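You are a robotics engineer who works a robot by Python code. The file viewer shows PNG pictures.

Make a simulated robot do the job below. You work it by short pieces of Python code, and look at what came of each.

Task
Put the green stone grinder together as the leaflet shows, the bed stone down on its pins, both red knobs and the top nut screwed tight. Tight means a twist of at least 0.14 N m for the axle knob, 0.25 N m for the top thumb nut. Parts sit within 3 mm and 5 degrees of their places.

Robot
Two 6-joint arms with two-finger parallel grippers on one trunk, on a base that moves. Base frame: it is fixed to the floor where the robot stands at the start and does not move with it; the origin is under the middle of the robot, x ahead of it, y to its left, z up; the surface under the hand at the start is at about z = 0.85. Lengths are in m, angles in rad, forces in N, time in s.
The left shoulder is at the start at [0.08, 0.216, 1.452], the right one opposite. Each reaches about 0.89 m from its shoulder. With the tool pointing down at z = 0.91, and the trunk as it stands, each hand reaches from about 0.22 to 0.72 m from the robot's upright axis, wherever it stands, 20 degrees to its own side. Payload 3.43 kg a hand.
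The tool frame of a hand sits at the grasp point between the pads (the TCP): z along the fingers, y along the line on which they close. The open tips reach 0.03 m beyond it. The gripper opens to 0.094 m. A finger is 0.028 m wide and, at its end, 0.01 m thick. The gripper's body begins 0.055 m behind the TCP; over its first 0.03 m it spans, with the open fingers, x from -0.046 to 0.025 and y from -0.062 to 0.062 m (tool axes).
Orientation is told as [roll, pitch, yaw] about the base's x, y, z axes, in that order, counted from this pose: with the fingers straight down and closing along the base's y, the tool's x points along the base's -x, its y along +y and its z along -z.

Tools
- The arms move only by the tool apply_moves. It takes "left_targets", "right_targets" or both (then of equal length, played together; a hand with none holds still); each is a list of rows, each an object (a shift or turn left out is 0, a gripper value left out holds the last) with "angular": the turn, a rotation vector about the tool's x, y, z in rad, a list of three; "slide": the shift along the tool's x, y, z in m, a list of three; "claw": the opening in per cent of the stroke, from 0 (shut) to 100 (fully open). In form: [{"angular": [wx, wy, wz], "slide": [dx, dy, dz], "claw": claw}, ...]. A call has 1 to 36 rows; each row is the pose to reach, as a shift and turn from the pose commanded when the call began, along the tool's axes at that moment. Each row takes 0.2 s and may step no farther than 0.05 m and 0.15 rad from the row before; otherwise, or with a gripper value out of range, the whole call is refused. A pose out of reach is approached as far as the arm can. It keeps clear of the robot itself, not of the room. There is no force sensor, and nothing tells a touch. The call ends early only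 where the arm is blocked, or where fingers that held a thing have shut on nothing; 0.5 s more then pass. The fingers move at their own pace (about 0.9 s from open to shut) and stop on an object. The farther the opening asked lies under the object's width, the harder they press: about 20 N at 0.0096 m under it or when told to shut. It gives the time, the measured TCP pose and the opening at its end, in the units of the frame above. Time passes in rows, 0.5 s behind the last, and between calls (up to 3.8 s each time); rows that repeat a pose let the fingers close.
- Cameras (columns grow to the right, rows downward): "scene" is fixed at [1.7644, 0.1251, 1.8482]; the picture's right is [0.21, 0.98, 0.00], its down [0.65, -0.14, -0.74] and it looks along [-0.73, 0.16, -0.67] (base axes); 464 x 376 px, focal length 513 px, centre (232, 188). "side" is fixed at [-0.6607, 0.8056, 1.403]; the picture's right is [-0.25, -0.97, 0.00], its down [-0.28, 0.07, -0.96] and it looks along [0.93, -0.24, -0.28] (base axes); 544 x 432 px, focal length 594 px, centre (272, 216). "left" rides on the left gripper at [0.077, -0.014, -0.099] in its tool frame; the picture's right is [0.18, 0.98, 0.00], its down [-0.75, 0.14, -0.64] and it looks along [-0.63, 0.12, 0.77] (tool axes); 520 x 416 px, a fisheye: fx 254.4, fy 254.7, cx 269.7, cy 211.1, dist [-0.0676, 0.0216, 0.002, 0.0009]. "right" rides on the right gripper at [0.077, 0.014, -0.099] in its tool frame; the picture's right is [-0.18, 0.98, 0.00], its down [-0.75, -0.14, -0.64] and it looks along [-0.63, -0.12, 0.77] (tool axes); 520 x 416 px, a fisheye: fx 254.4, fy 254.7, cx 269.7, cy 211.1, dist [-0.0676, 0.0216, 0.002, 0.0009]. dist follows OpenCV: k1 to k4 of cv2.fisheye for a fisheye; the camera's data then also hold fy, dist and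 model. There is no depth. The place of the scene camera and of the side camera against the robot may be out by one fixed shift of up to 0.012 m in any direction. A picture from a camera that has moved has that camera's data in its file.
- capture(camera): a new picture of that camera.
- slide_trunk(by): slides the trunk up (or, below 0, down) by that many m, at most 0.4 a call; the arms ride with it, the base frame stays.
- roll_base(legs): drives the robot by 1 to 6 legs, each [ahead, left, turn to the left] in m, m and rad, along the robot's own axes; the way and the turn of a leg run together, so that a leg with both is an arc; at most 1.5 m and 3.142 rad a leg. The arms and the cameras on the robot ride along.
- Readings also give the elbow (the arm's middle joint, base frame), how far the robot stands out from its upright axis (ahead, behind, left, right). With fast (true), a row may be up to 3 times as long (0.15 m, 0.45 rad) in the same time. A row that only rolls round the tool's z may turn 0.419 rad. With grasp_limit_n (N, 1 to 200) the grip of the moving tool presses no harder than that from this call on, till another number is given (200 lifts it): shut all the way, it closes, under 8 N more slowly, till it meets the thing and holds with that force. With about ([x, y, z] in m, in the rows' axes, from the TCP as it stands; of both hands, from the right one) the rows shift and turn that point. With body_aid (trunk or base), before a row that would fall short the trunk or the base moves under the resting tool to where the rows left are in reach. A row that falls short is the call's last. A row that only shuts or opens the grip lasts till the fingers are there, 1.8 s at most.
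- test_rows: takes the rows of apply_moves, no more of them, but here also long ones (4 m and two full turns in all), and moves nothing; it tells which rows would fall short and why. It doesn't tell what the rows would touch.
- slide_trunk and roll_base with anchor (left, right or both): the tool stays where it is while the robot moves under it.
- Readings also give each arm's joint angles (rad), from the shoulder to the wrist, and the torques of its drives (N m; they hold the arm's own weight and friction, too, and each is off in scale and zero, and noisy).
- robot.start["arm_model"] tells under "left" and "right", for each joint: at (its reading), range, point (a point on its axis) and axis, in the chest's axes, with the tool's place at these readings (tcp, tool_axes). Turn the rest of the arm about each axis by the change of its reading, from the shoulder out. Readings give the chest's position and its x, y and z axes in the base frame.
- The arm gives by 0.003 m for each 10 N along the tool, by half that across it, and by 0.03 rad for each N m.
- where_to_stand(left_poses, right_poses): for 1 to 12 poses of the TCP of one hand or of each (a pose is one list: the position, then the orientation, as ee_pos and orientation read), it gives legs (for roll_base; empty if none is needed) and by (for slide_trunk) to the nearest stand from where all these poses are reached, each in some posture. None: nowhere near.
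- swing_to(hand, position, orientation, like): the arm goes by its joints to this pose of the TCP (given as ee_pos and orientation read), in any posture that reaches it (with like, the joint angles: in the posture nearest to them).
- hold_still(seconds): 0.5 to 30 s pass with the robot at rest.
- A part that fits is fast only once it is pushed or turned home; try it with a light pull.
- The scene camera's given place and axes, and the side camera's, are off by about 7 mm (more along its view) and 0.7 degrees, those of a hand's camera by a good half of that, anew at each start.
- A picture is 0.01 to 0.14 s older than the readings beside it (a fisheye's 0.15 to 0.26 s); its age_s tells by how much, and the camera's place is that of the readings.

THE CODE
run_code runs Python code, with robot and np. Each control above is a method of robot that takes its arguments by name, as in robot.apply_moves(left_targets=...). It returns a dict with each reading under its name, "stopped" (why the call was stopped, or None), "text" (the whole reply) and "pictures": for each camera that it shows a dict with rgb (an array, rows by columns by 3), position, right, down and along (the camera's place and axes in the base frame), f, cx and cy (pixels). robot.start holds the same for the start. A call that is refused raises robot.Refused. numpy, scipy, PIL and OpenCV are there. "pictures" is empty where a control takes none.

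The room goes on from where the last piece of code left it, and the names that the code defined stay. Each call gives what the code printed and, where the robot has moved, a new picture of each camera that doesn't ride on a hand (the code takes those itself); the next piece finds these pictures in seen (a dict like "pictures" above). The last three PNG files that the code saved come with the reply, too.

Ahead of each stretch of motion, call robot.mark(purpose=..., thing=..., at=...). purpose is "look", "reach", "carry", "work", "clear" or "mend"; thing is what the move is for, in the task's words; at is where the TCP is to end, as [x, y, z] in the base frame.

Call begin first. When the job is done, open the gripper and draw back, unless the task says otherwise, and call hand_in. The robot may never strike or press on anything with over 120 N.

Request:
begin()

```text
The code runs in /workdir/runs/start0.
clock: 0.0
left_ee_pos: [0.2597, 0.2905, 0.9995]
left_orientation: [0.0, -0.002, -0.001]
left_opening: 0.0939
left_joint angles: [0.393, -0.403, 0.0, 2.412, 0.0, -2.009, -0.391]
left_joint torques: [0.06, 0.88, 0.01, 6.05, 0.05, 0.0, -0.01]
left_elbow: [-0.0192, 0.1747, 1.1037]
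right_ee_pos: [0.6455, 0.076, 1.1163]
right_orientation: [0.001, 0.001, 0.0]
right_opening: 0.0942
right_joint angles: [-0.478, 0.972, 0.0, 0.85, 0.0, -1.822, 0.478]
right_joint torques: [-0.9, 23.13, -0.13, 5.48, -0.03, 0.2, 0.3]
right_elbow: [0.3644, -0.0688, 1.2801]
trunk travel left (down, up): [-0.783, 0.057]
robot x, y, heading: [-0.0018, 0.0001, -0.0]
stands out: [0.697, 0.332, 0.352, 0.31]
chest position: [-0.001, 0.0004, 1.4517]
chest axes: [[1.0, 0.0, -0.0002], [0.0, 1.0, -0.0001], [0.0002, 0.0001, 1.0]]
at 0 s; pictures: scene, side
```

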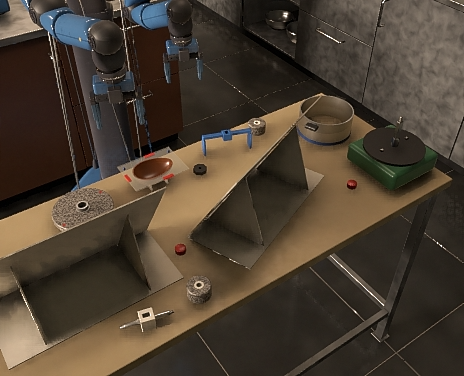

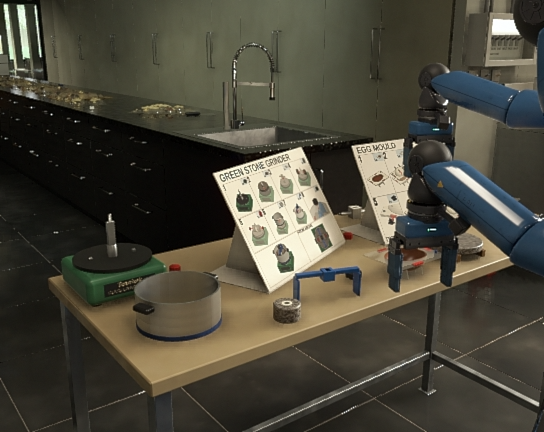

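```python
from PIL import Image
import cv2, json
print(robot.start.keys())
print(robot.start['arm_model'])
print([m for m in dir(robot) if not m.startswith('_')])
def cap(c):
    r=robot.capture(camera=c)
    return r['pictures'][c]
def save(p,name,s=2,box=None):
    im=Image.fromarray(p['rgb'])
    if box: im=im.crop(box)
    im=im.resize((int(im.width*s),int(im.height*s)),Image.LANCZOS); im.save(name)
P={c:cap(c) for c in ['scene','side','left','right']}
for c in P: print(c,{k:v for k,v in P[c].items() if k!='rgb'})
save(P['left'],'l.png',2);save(P['right'],'r.png',2);save(P['side'],'s.png',7,(200,135,360,305))
```

```text
dict_keys(['stopped', 'text', 'clock', 'left_ee_pos', 'left_orientation', 'left_opening', 'left_joint angles', 'left_joint torques', 'left_elbow', 'right_ee_pos', 'right_orientation', 'right_opening', 'right_joint angles', 'right_joint torques', 'right_elbow', 'trunk travel left (down, up)', 'robot x, y, heading', 'stands out', 'chest position', 'chest axes', 'pictures', 'arm_model'])
{'left': {'at': [0.39183, -0.40317, 0.0, 2.41257, 0.0, -2.00957, -0.39183], 'range': [[-1.8675, 1.8675], [-1.15192, 2.16421], [0.0, 0.0], [0.03491, 2.56563], [-2.86234, 2.86234], [-2.00713, 2.00713], [-3.00197, 3.00197]], 'point': [[0.0797, 0.2155, 0.1021], [0.0797, 0.2155, 0.0002], [0.0403, 0.1992, -0.0998], [-0.0202, 0.1742, -0.3477], [0.0794, 0.2154, -0.338], [0.26, 0.29, -0.2462], [0.2601, 0.29, -0.3162]], 'axis': [[-0.0002, -0.0001, 1.0], [0.3819, -0.9242, 0.0], [0.0, 0.0, 0.0], [0.3819, -0.9242, 0.0], [-0.8366, -0.3457, -0.425], [0.3819, -0.9242, 0.0], [-0.0002, -0.0001, 1.0]], 'slides': [False, False, False, False, False, False, False], 'tcp': [0.2601, 0.2901, -0.4512], 'tool_axes': [[-1.0, -0.0001, -0.0002], [-0.0001, 1.0, 0.0001], [0.0002, 0.0001, -1.0]]}, 'right':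 {'at': [-0.4777, 0.9725, 0.0, 0.84928, 0.0, -1.82177, 0.4777], 'range': [[-1.8675, 1.8675], [-1.15192, 2.16421], [0.0, 0.0], [0.03491, 2.56563], [-2.86234, 2.86234], [-2.00713, 2.00713], [-3.00197, 3.00197]], 'point': [[0.0797, -0.2157, 0.1021], [0.0797, -0.2157, 0.0002], [0.1595, -0.1744, -0.061], [0.3642, -0.0684, -0.1733], [0.4598, -0.019, -0.1839], [0.6455, 0.0772, -0.1302], [0.6455, 0.0772, -0.2002]], 'axis': [[0.0002, 0.0001, -1.0], [0.4598, -0.888, 0.0], [0.0, 0.0, 0.0], [0.4598, -0.888, 0.0], [0.8602, 0.4453, 0.2485], [0.4597, -0.888, 0.0001], [0.0002, 0.0, -1.0]], 'slides': [False, False, False, False, False, False, False], 'tcp': [0.6456, 0.0772, -0.3352], 'tool_axes': [[-1.0, 0.0, -0.0002], [0.0, 1.0, 0.0], [0.0002, 0.0, -1.0]]}}
['Refused', 'start']
scene {'position': array([1.7644, 0.1251, 1.8482]), 'right': array([0.2132, 0.977 , 0.    ]), 'down': array([ 0.6533, -0.1426, -0.7435]), 'along': array([-0.7264,  0.1585, -0.6687]), 'f': 513.0, 'cx': 232.0, 'cy': 188.0, 'age_s': 0.101}
side {'position': array([-0.6607,  0.8056,  1.403 ]), 'right': array([-0.2456, -0.9694,  0.    ]), 'down': array([-0.2756,  0.0698, -0.9587]), 'along': array([ 0.9293, -0.2355, -0.2844]), 'f': 593.5, 'cx': 272.0, 'cy': 216.0, 'age_s': 0.072}
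left {'position': array([0.1823, 0.2757, 1.0993]), 'right': array([-1.848e-01,  9.828e-01, -3.000e-04]), 'down': array([0.7536, 0.142 , 0.6417]), 'along': array([ 0.6308,  0.1184, -0.7668]), 'f': 254.4, 'cx': 269.7, 'cy': 211.1, 'fy': 254.7, 'dist': array([-0.0676,  0.0216,  0.002 ,  0.0009]), 'model': 'fisheye', 'age_s': 0.226}
right {'position': array([0.567 , 0.0908, 1.2147]), 'right': array([ 1.830e-01,  9.831e-01, -9.000e-04]), 'down': array([ 0.7535, -0.1398,  0.6425]), 'along': array([ 0.6315, -0.1182, -0.7663]), 'f': 254.4, 'cx': 269.7, 'cy': 211.1, 'fy': 254.7, 'dist': array([-0.0676,  0.0216,  0.002 ,  0.0009]), 'model': 'fisheye', 'age_s': 0.21}
at 0 s; pictures: l.png, r.png, s.png
```

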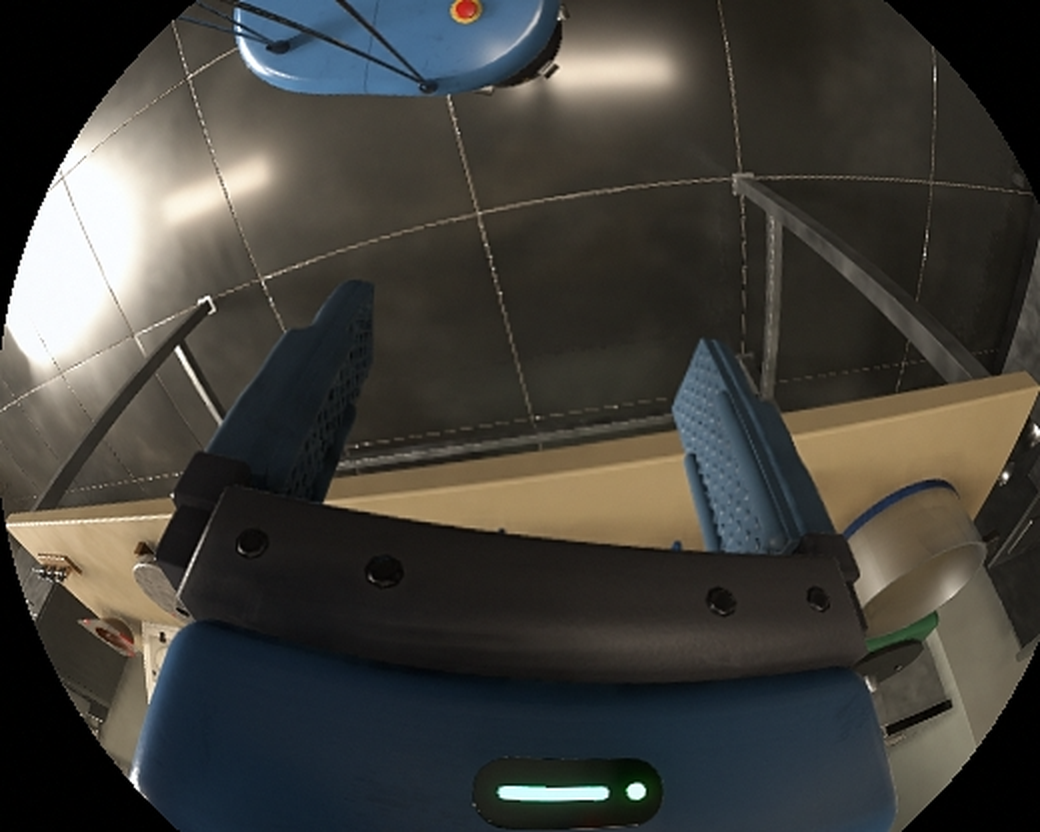

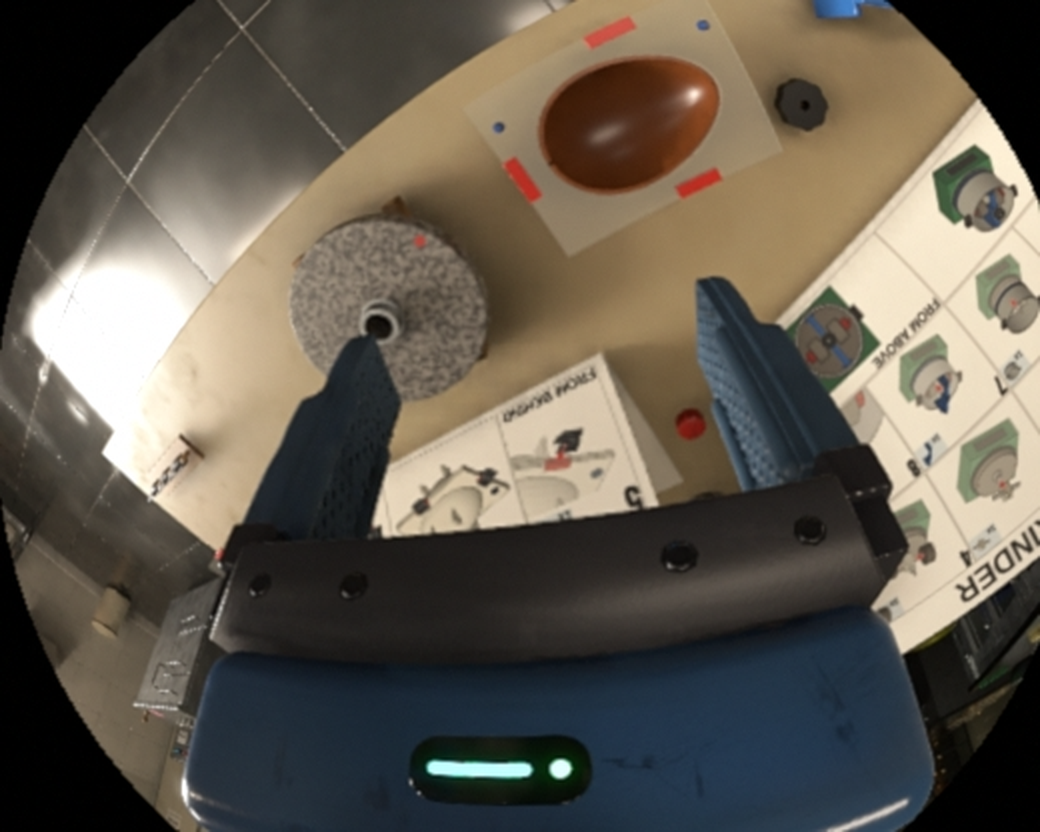

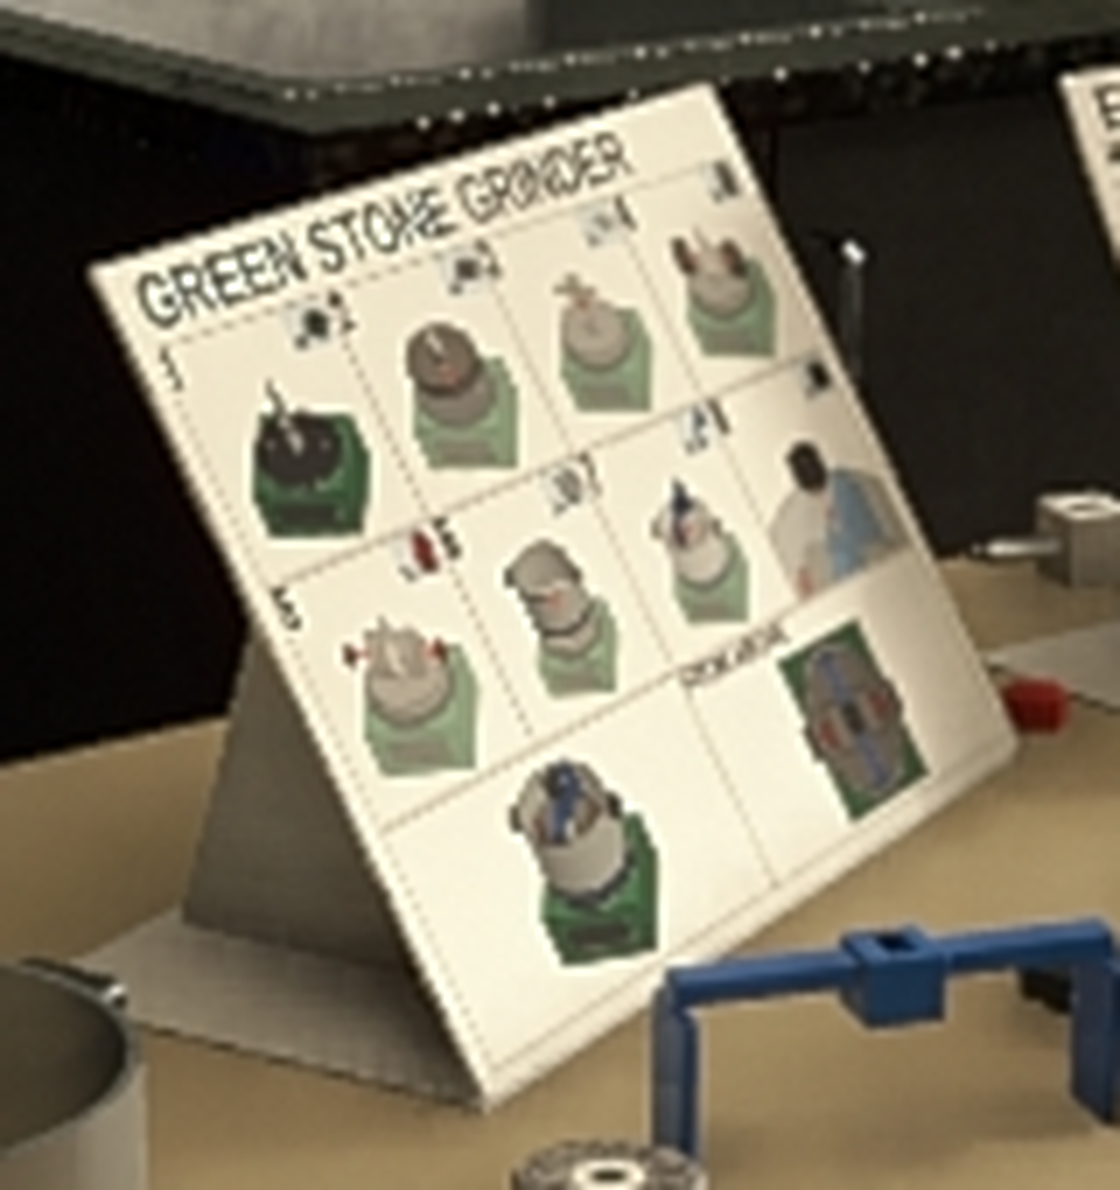

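```python
def avg(c,n=8):
    ps=[cap(c) for i in range(n)]
    p=dict(ps[-1]); p['rgb']=np.mean([q['rgb'].astype(float) for q in ps],0).round().astype(np.uint8)
    return p
P={c:avg(c) for c in ['scene','side','left','right']}
P0=P
save(P['scene'],'a.png',5,(230,70,464,270));save(P['scene'],'b.png',5,(30,120,270,360));save(P['side'],'c.png',5,(40,190,320,360))
print(robot.capture(camera='side')['text'])
```

```text
taken
at 0 s; pictures: a.png, b.png, c.png
```

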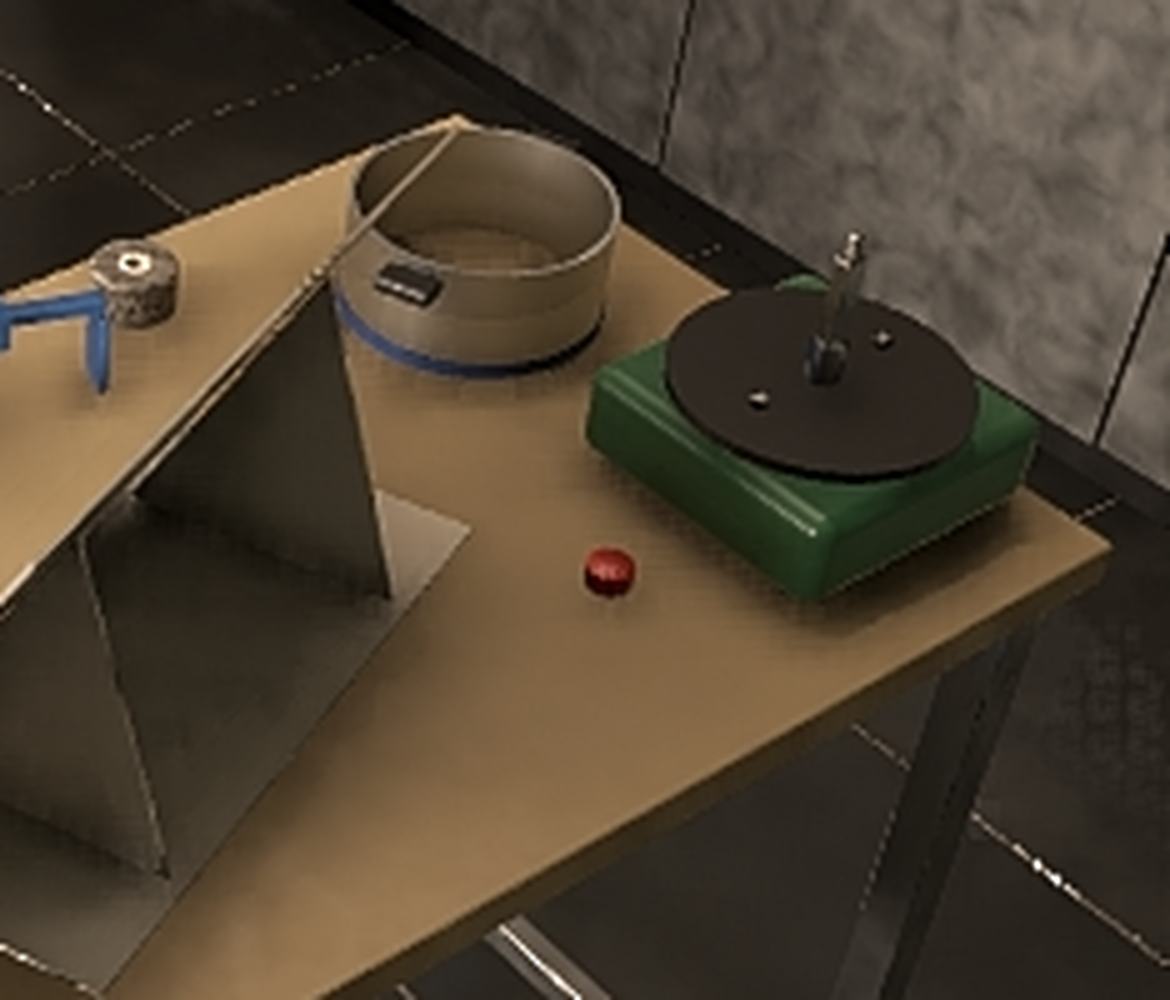

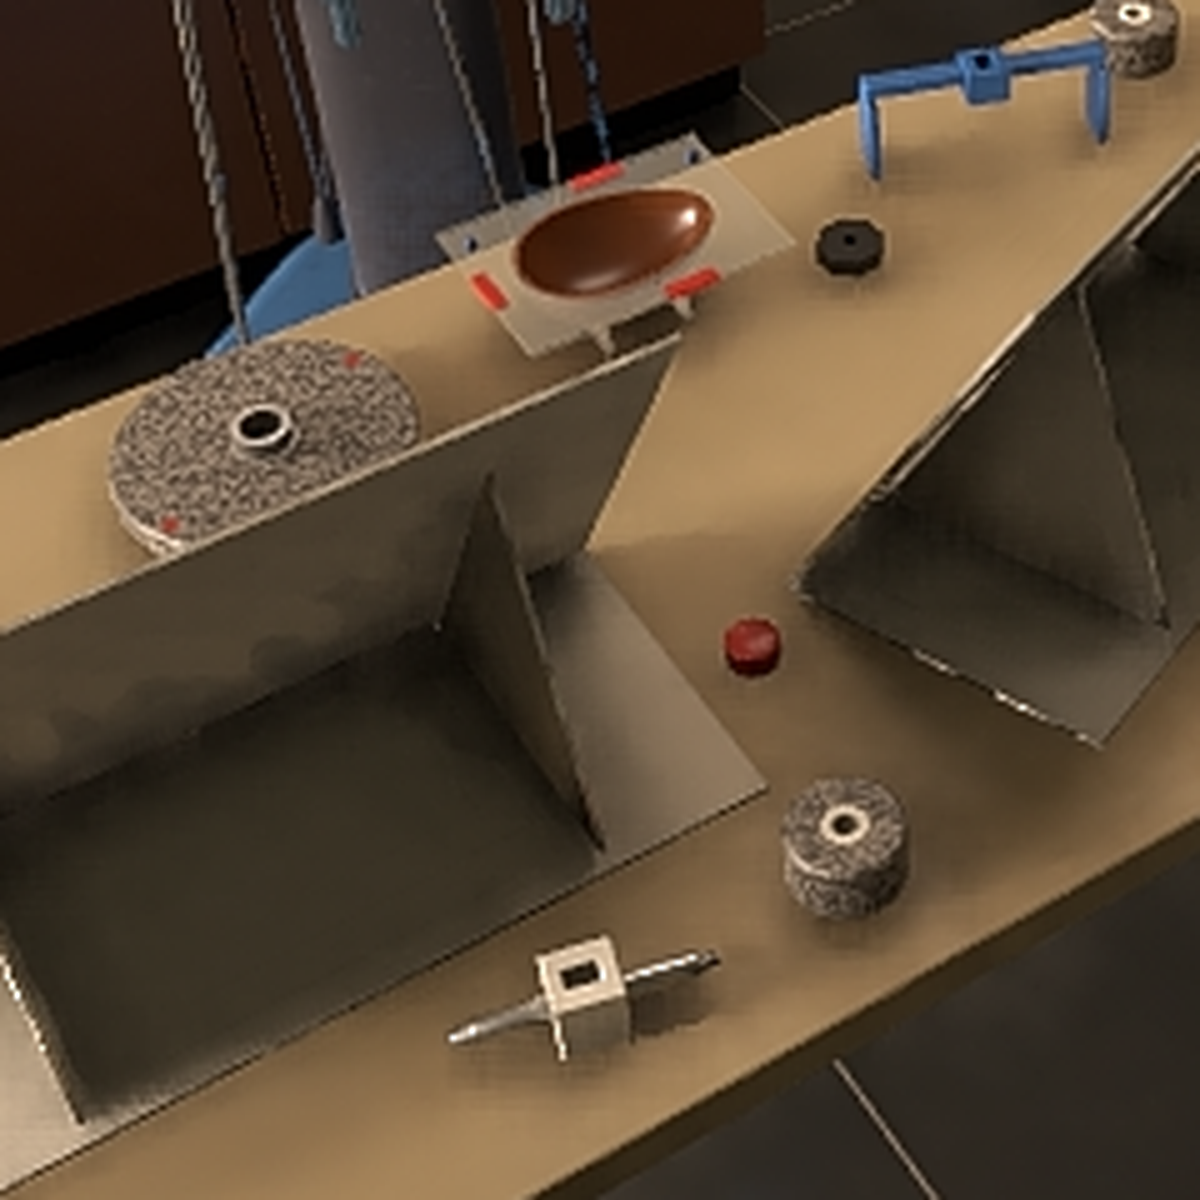

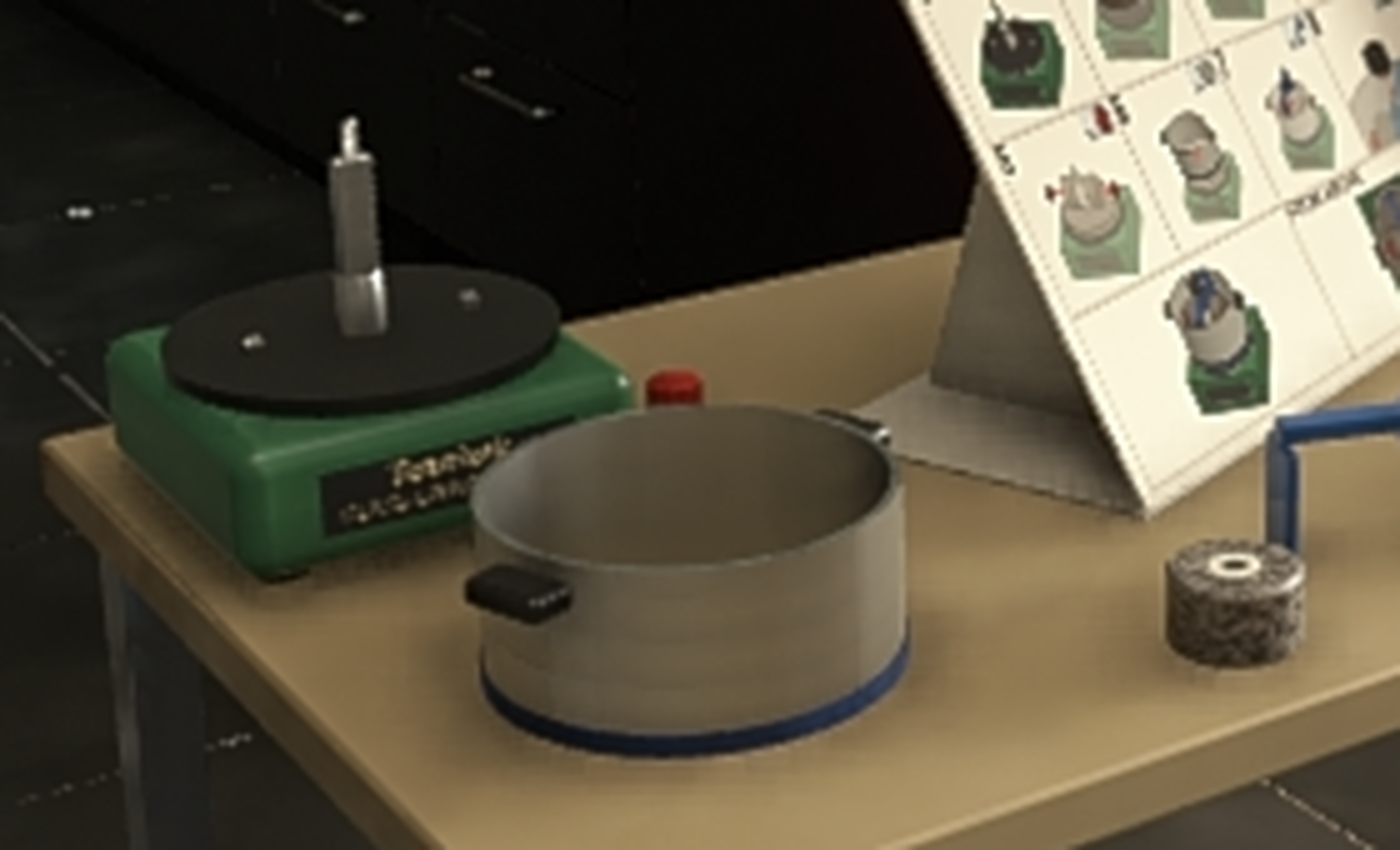

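```python
from scipy.spatial.transform import Rotation as Rot
from scipy.optimize import least_squares
np.set_printoptions(precision=4,suppress=True,linewidth=150)
def camR(p): return np.array([p['right'],p['down'],p['along']],float).T
def ray(p,u,v):
    if p.get('model')=='fisheye':
        x=(u-p['cx'])/p['f']; y=(v-p['cy'])/p['fy']; td=np.hypot(x,y); k=p['dist']; t=td
        for i in range(20):
            f=t*(1+k[0]*t**2+k[1]*t**4+k[2]*t**6+k[3]*t**8)-td
            t-=f/(1+3*k[0]*t**2+5*k[1]*t**4+7*k[2]*t**6+9*k[3]*t**8)
        d=np.array([np.sin(t)*x/max(td,1e-9),np.sin(t)*y/max(td,1e-9),np.cos(t)])
    else:
        d=np.array([(u-p['cx'])/p['f'],(v-p['cy'])/p['f'],1.])
    d=camR(p)@d
    return np.array(p['position'],float),d/np.linalg.norm(d)
def proj(p,X):
    X=np.atleast_2d(np.array(X,float)); c=(X-p['position'])@camR(p)
    if p.get('model')=='fisheye':
        r=np.hypot(c[:,0],c[:,1]); t=np.arctan2(r,c[:,2]); k=p['dist']
        td=t*(1+k[0]*t**2+k[1]*t**4+k[2]*t**6+k[3]*t**8)/np.maximum(r,1e-9)
        return np.c_[p['cx']+p['f']*td*c[:,0],p['cy']+p['fy']*td*c[:,1]]
    return np.c_[p['cx']+p['f']*c[:,0]/c[:,2],p['cy']+p['f']*c[:,1]/c[:,2]]
def onz(p,u,v,z):
    o,d=ray(p,u,v); return o+d*(z-o[2])/d[2]
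def tri(*obs):
    A=np.zeros((3,3));b=np.zeros(3);rs=[ray(*o) for o in obs]
    for o,d in rs:
        M=np.eye(3)-np.outer(d,d);A+=M;b+=M@o
    X=np.linalg.solve(A,b)
    return X,[round(float(np.linalg.norm(np.cross(X-o,d))),4) for o,d in rs]
# crop coords -> px (pixel centre at integer coords + .5 convention: use continuous coords)
def cp(x,y,s,box): return (box[0]+x/s, box[1]+y/s)
A=lambda x,y:(P0['scene'],*cp(x,y,5,(230,70)))
B=lambda x,y:(P0['scene'],*cp(x,y,5,(30,120)))
C=lambda x,y:(P0['side'],*cp(x,y,5,(40,190)))
S=lambda x,y:(P0['side'],*cp(x,y,7,(200,135)))
Rr=lambda x,y:(P0['right'],x/2,y/2)
print('post top',tri(A(853,237),C(350,120)))
print('post base',tri(A(823,372),C(362,327)))
print('pin1',tri(A(883,337),C(253,340)))
print('pin2',tri(A(759,398),C(469,295)))
print('roller1 top',tri(A(133,263),C(1235,565)))
print('knob1 top',tri(A(610,565),C(675,378)))
print('table corner',tri(A(1110,545),C(42,440)))
print('table corner near',tri(A(458,115),(P0['side'],152,386)))
print('bridge top',tri(B(983,60),S(890,940)))
print('hub top',tri(B(578,973),S(1098,503)))
print('knob2',tri(B(752,638),S(1035,690),Rr(691,424)))
print('nut',tri(B(850,240),Rr(805,105)))
print('stone top',tri(B(262,425),Rr(379,326)))
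print('stone dot',tri(B(352,360),Rr(420,241)))
print('leaf TL',tri(A(458,130),S(88,268)))
print('leaf BR',tri(B(795,590),S(1015,745)))
for n,o in [('roller2',B(845,823)),('dot2',B(170,525))]:
    for z in (.88,.89,.9): print(n,onz(*o,z))
print(onz(*S(485,1110),.85))
```

```text
post top (array([0.6824, 0.8466, 1.0258]), [0.0026, 0.0026])
post base (array([0.6802, 0.8501, 0.9276]), [0.0042, 0.0042])
pin1 (array([0.6615, 0.897 , 0.9324]), [0.0039, 0.0039])
pin2 (array([0.6997, 0.8004, 0.9317]), [0.0034, 0.0034])
roller1 top (array([0.4197, 0.5005, 0.883 ]), [0.0006, 0.0006])
knob1 top (array([0.7465, 0.7018, 0.8619]), [0.0022, 0.0022])
table corner (array([0.779 , 1.0065, 0.8474]), [0.0029, 0.0029])
table corner near (array([0.2379, 0.7904, 0.8469]), [0.0046, 0.0046])
bridge top (array([0.4966, 0.3856, 0.9167]), [0.0009, 0.0009])
hub top (array([1.0815, 0.0782, 0.8801]), [0.0001, 0.0001])
knob2 (array([0.8874, 0.1809, 0.8597]), [0.0024, 0.003, 0.0041])
nut (array([0.5965, 0.28  , 0.8698]), [0.003, 0.003])
stone top (array([ 0.7148, -0.0553,  0.8998]), [0.001, 0.001])
stone dot (array([ 0.6618, -0.0085,  0.8902]), [0.0011, 0.0011])
leaf TL (array([0.6557, 0.6122, 1.112 ]), [0.0006, 0.0006])
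leaf BR (array([0.8472, 0.2088, 0.8498]), [0.0009, 0.0009])
roller2 [1.0256 0.2075 0.88  ]
roller2 [1.0332 0.2066 0.89  ]
roller2 [1.0409 0.2058 0.9   ]
dot2 [ 0.7603 -0.1051  0.88  ]
dot2 [ 0.7707 -0.1027  0.89  ]
dot2 [ 0.7811 -0.1003  0.9   ]
[0.5465 0.506  0.85  ]
at 0 s; pictures: none, as the robot has not moved
```

```python
sc=P0['scene'];sd=P0['side']
for uv in [(296,62),(362,105),(449,160),(0,190),(178,137),(240,28),(385,340)]:
    print('scene floor',uv,onz(sc,*uv,0))
for uv in [(430,393),(544,300),(60,300),(0,248),(0,215),(30,270)]:
    print('side floor',uv,onz(sd,*uv,0))
for uv in [(0,100),(240,160),(350,145),(380,133),(60,80)]:
    print('side counter',uv,onz(sd,*uv,0.92))
def gam(p,g=0.55):
    q=dict(p);q['rgb']=(255*(p['rgb']/255.)**g).astype(np.uint8);return q
save(gam(sd),'a.png',2.5);save(gam(sc),'b.png',2.5);save(sd,'c.png',8,(330,190,510,290))
```

```text
scene floor (296, 62) [-1.5065  1.3244  0.    ]
scene floor (362, 105) [-0.8578  1.5714  0.    ]
scene floor (449, 160) [-0.2125  1.8304  0.    ]
scene floor (0, 190) [-0.4929 -0.6562  0.    ]
scene floor (178, 137) [-0.7643  0.3421  0.    ]
scene floor (240, 28) [-2.1572  1.0484 -0.    ]
scene floor (385, 340) [0.7889 0.9726 0.    ]
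side floor (430, 393) [ 1.2624 -0.3574  0.    ]
side floor (544, 300) [ 1.9368 -1.4317  0.    ]
side floor (60, 300) [2.6057 1.2085 0.    ]
side floor (0, 248) [3.6265 1.6928 0.    ]
side floor (0, 215) [4.5106 1.8408 0.    ]
side floor (30, 270) [3.1311 1.4328 0.    ]
side counter (0, 100) [4.7941 1.777  0.92  ]
side counter (240, 160) [1.7514 0.3329 0.92  ]
side counter (350, 145) [ 1.9861 -0.251   0.92  ]
side counter (380, 133) [ 2.3054 -0.5492  0.92  ]
side counter (60, 80) [7.4013 1.513  0.92  ]
at 0 s; pictures: a.png, b.png, c.png
```

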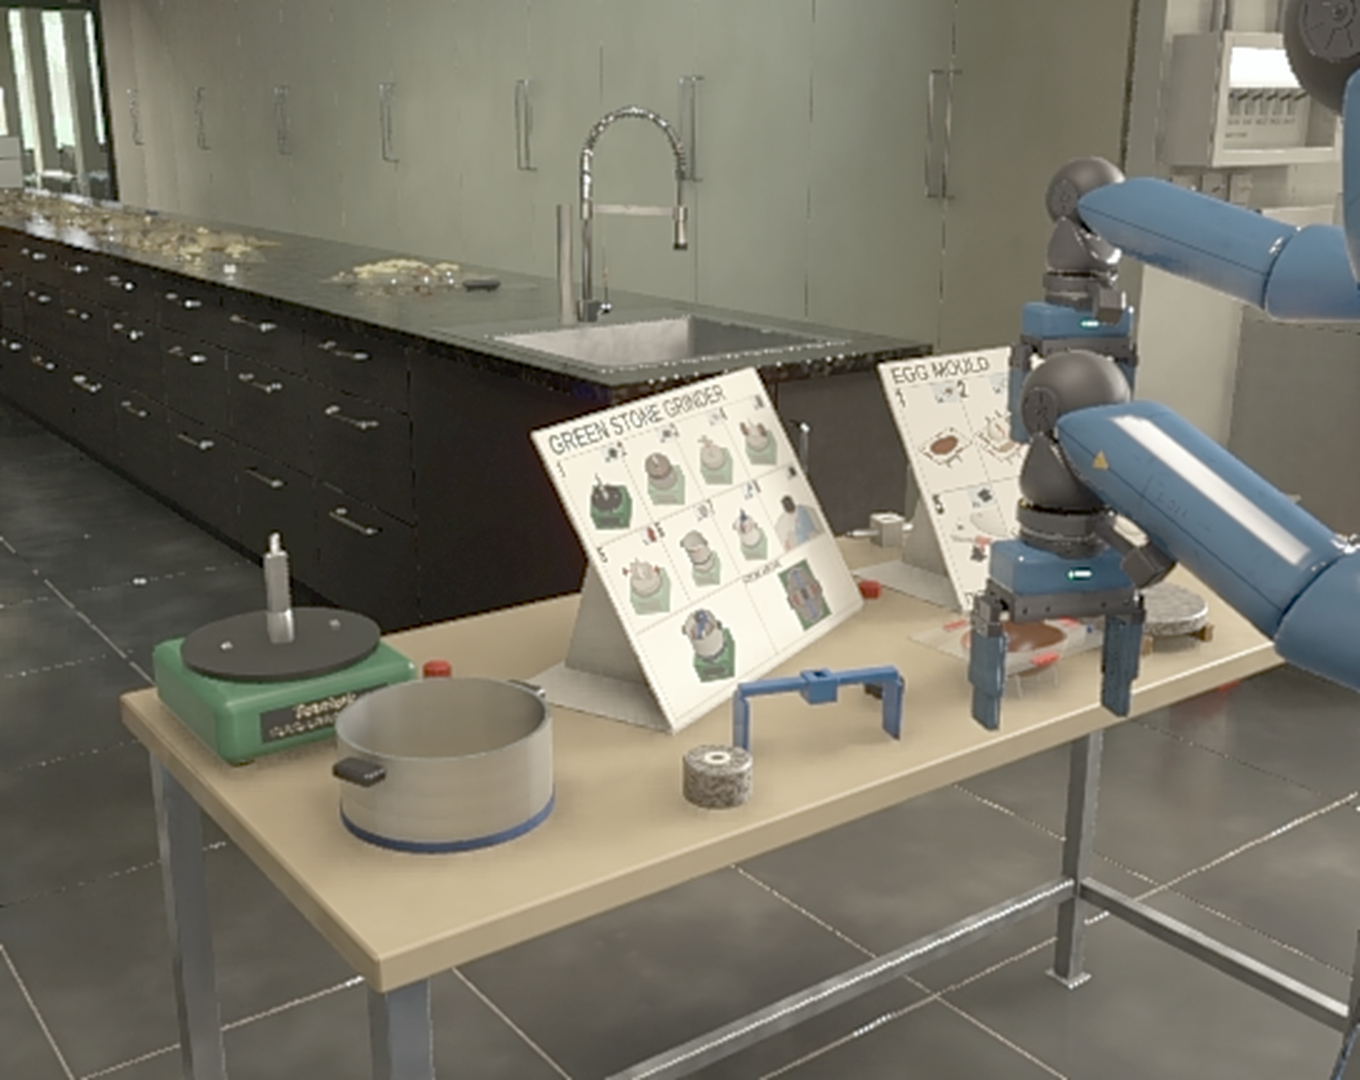

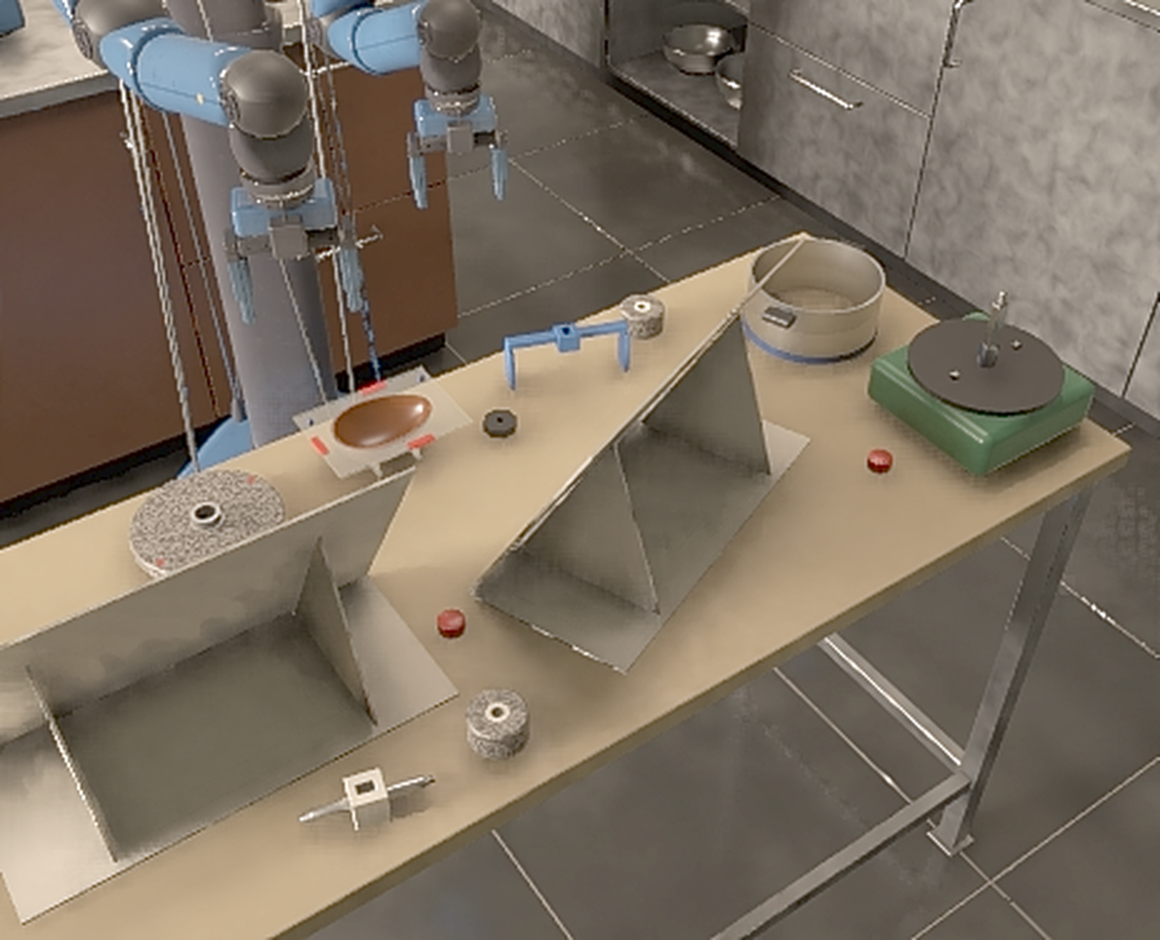

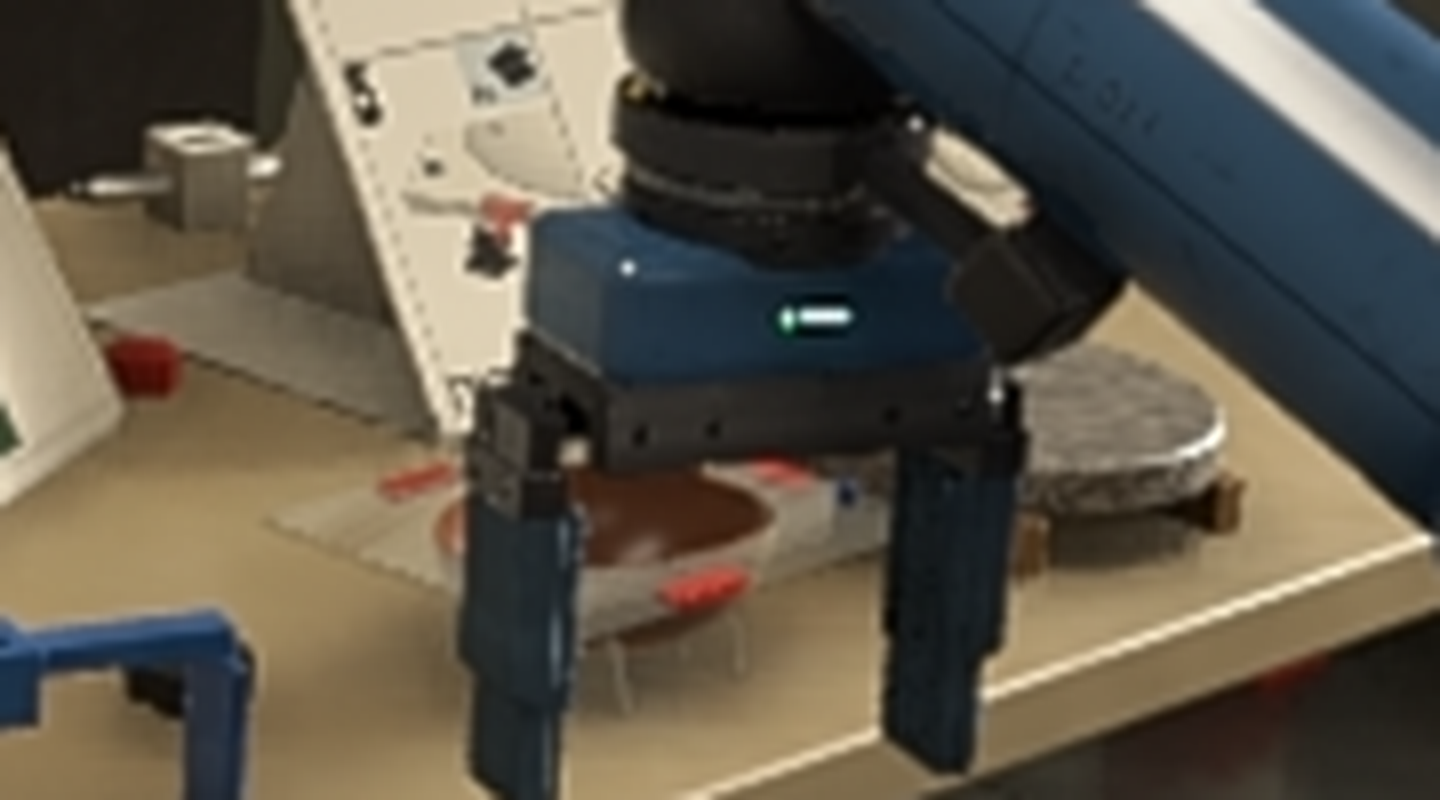

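```python
TH=np.radians(21.8); nd=np.array([np.cos(TH),np.sin(TH),0]); ns=np.array([-np.sin(TH),np.cos(TH),0]); ez=np.array([0,0,1.])
def T(X): X=np.array(X); return np.array([X@nd,X@ns,X[...,2]]).T
def W(d,s,z): return d*nd+s*ns+z*ez
def rect(p,o,ex,ey,w,h,res):
    xs=(np.arange(int(w/res))+.5)*res; ys=(np.arange(int(h/res))+.5)*res
    G=o+xs[None,:,None]*ex+ys[:,None,None]*ey
    uv=proj(p,G.reshape(-1,3)).reshape(len(ys),len(xs),2).astype(np.float32)-.5
    return cv2.remap(p['rgb'],uv[...,0],uv[...,1],cv2.INTER_CUBIC)
TL=np.array([0.6557,0.6122,1.112]);BL=np.array([0.5465,0.506,0.85]);BR=np.array([0.8472,0.2088,0.8498])
lex=(BR-BL)/np.linalg.norm(BR-BL);ley=(BL-TL)/np.linalg.norm(BL-TL);print(lex@ley,np.linalg.norm(BR-BL),np.linalg.norm(BL-TL))
Image.fromarray(rect(P0['right'],TL,lex,ley,.43,.31,.0003)).save('a.png')
Image.fromarray(rect(P0['side'],TL,lex,ley,.43,.31,.0003)).save('b.png')
for n,X in [('TL',TL),('BL',BL),('BR',BR),('TR',TL+BR-BL),('base back L',onz(*A(470,530),.85)),('base back R',onz(*B(1100,745),.85)),('gusset1',onz(*A(388,598),.85)),('gusset2',onz(*A(168,878),.85)),
  ('egg base backL',onz(*B(768,788),.85)),('egg BL',onz(*B(588,552),.85)),('egg TL',onz(*B(682,338),1.112)),('egg gusset',onz(*B(602,850),.85)),
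  ('grinder c1',onz(*A(822,535),.912)),('c2',onz(*A(592,375),.912)),('c3',onz(*A(1040,420),.912)),('drum',onz(*A(486,200),.935)),('drumL',onz(*A(352,200),.935)),('drumR',onz(*A(620,210),.935)),
  ('hubend',onz(*B(447,1040),.868)),('hubend',onz(*B(720,958),.868)),('stone edge',onz(*B(110,465),.888)),('stone edge',onz(*B(420,415),.888))]:
    print(n,X,T(X))
for uv in [(238,45),(300,90),(430,95),(520,65),(558,15),(465,10),(428,86),(278,45)]:
    print(uv,[onz(P0['left'],uv[0]/2,uv[1]/2,z) for z in (.15,.25)])
save(P0['right'],'c.png',8,(130,85,260,215))
```

```text
-0.009532442486955868 0.42278643544938854 0.30306283176925547
TL [0.6557 0.6122 1.112 ] [0.8362 0.3249 1.112 ]
BL [0.5465 0.506  0.85  ] [0.6953 0.2669 0.85  ]
BR [0.8472 0.2088 0.8498] [ 0.8642 -0.1208  0.8498]
TR [0.9564 0.315  1.1118] [ 1.005  -0.0627  1.1118]
base back L [0.6863 0.6417 0.85  ] [0.8755 0.3409 0.85  ]
base back R [0.9825 0.3413 0.85  ] [ 1.039 -0.048  0.85 ]
gusset1 [0.7336 0.5744 0.85  ] [0.8944 0.2609 0.85  ]
gusset2 [0.9152 0.3941 0.85  ] [0.9961 0.026  0.85  ]
egg base backL [0.9739 0.1769 0.85  ] [ 0.9699 -0.1974  0.85  ]
egg BL [0.7972 0.1059 0.85  ] [ 0.7795 -0.1977  0.85  ]
egg TL [0.9334 0.1622 1.112 ] [ 0.9269 -0.196   1.112 ]
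egg gusset [0.9937 0.0942 0.85  ] [ 0.9576 -0.2816  0.85  ]
grinder c1 [0.7993 0.8004 0.912 ] [1.0394 0.4463 0.912 ]
c2 [0.633  0.7305 0.912 ] [0.8591 0.4432 0.912 ]
c3 [0.7305 0.9719 0.912 ] [1.0392 0.6311 0.912 ]
drum [0.4724 0.7192 0.935 ] [0.7057 0.4923 0.935 ]
drumL [0.4541 0.6353 0.935 ] [0.6575 0.4213 0.935 ]
drumR [0.5014 0.7987 0.935 ] [0.7622 0.5553 0.935 ]
hubend [1.0954 0.0184 0.868 ] [ 1.0239 -0.3897  0.868 ]
hubend [1.0787 0.1409 0.868 ] [ 1.0539 -0.2698  0.868 ]
stone edge [ 0.7164 -0.1354  0.888 ] [ 0.6149 -0.3918  0.888 ]
stone edge [0.7126 0.0272 0.888 ] [ 0.6717 -0.2394  0.888 ]
(238, 45) [array([ 0.1259, -0.3366,  0.15  ]), array([ 0.1318, -0.2721,  0.25  ])]
(300, 90) [array([ 0.2365, -0.1792,  0.15  ]), array([ 0.2308, -0.1313,  0.25  ])]
(430, 95) [array([0.2435, 0.0859, 0.15  ]), array([0.2371, 0.1059, 0.25  ])]
(520, 65) [array([0.1647, 0.2373, 0.15  ]), array([0.1665, 0.2413, 0.25  ])]
(558, 15) [array([0.0523, 0.2838, 0.15  ]), array([0.066 , 0.2829, 0.25  ])]
(465, 10) [array([0.0664, 0.1214, 0.15  ]), array([0.0786, 0.1377, 0.25  ])]
(428, 86) [array([0.2257, 0.0795, 0.15  ]), array([0.2211, 0.1001, 0.25  ])]
(278, 45) [array([ 0.1362, -0.2397,  0.15  ]), array([ 0.141 , -0.1854,  0.25  ])]
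at 0 s; pictures: a.png, b.png, c.png
```

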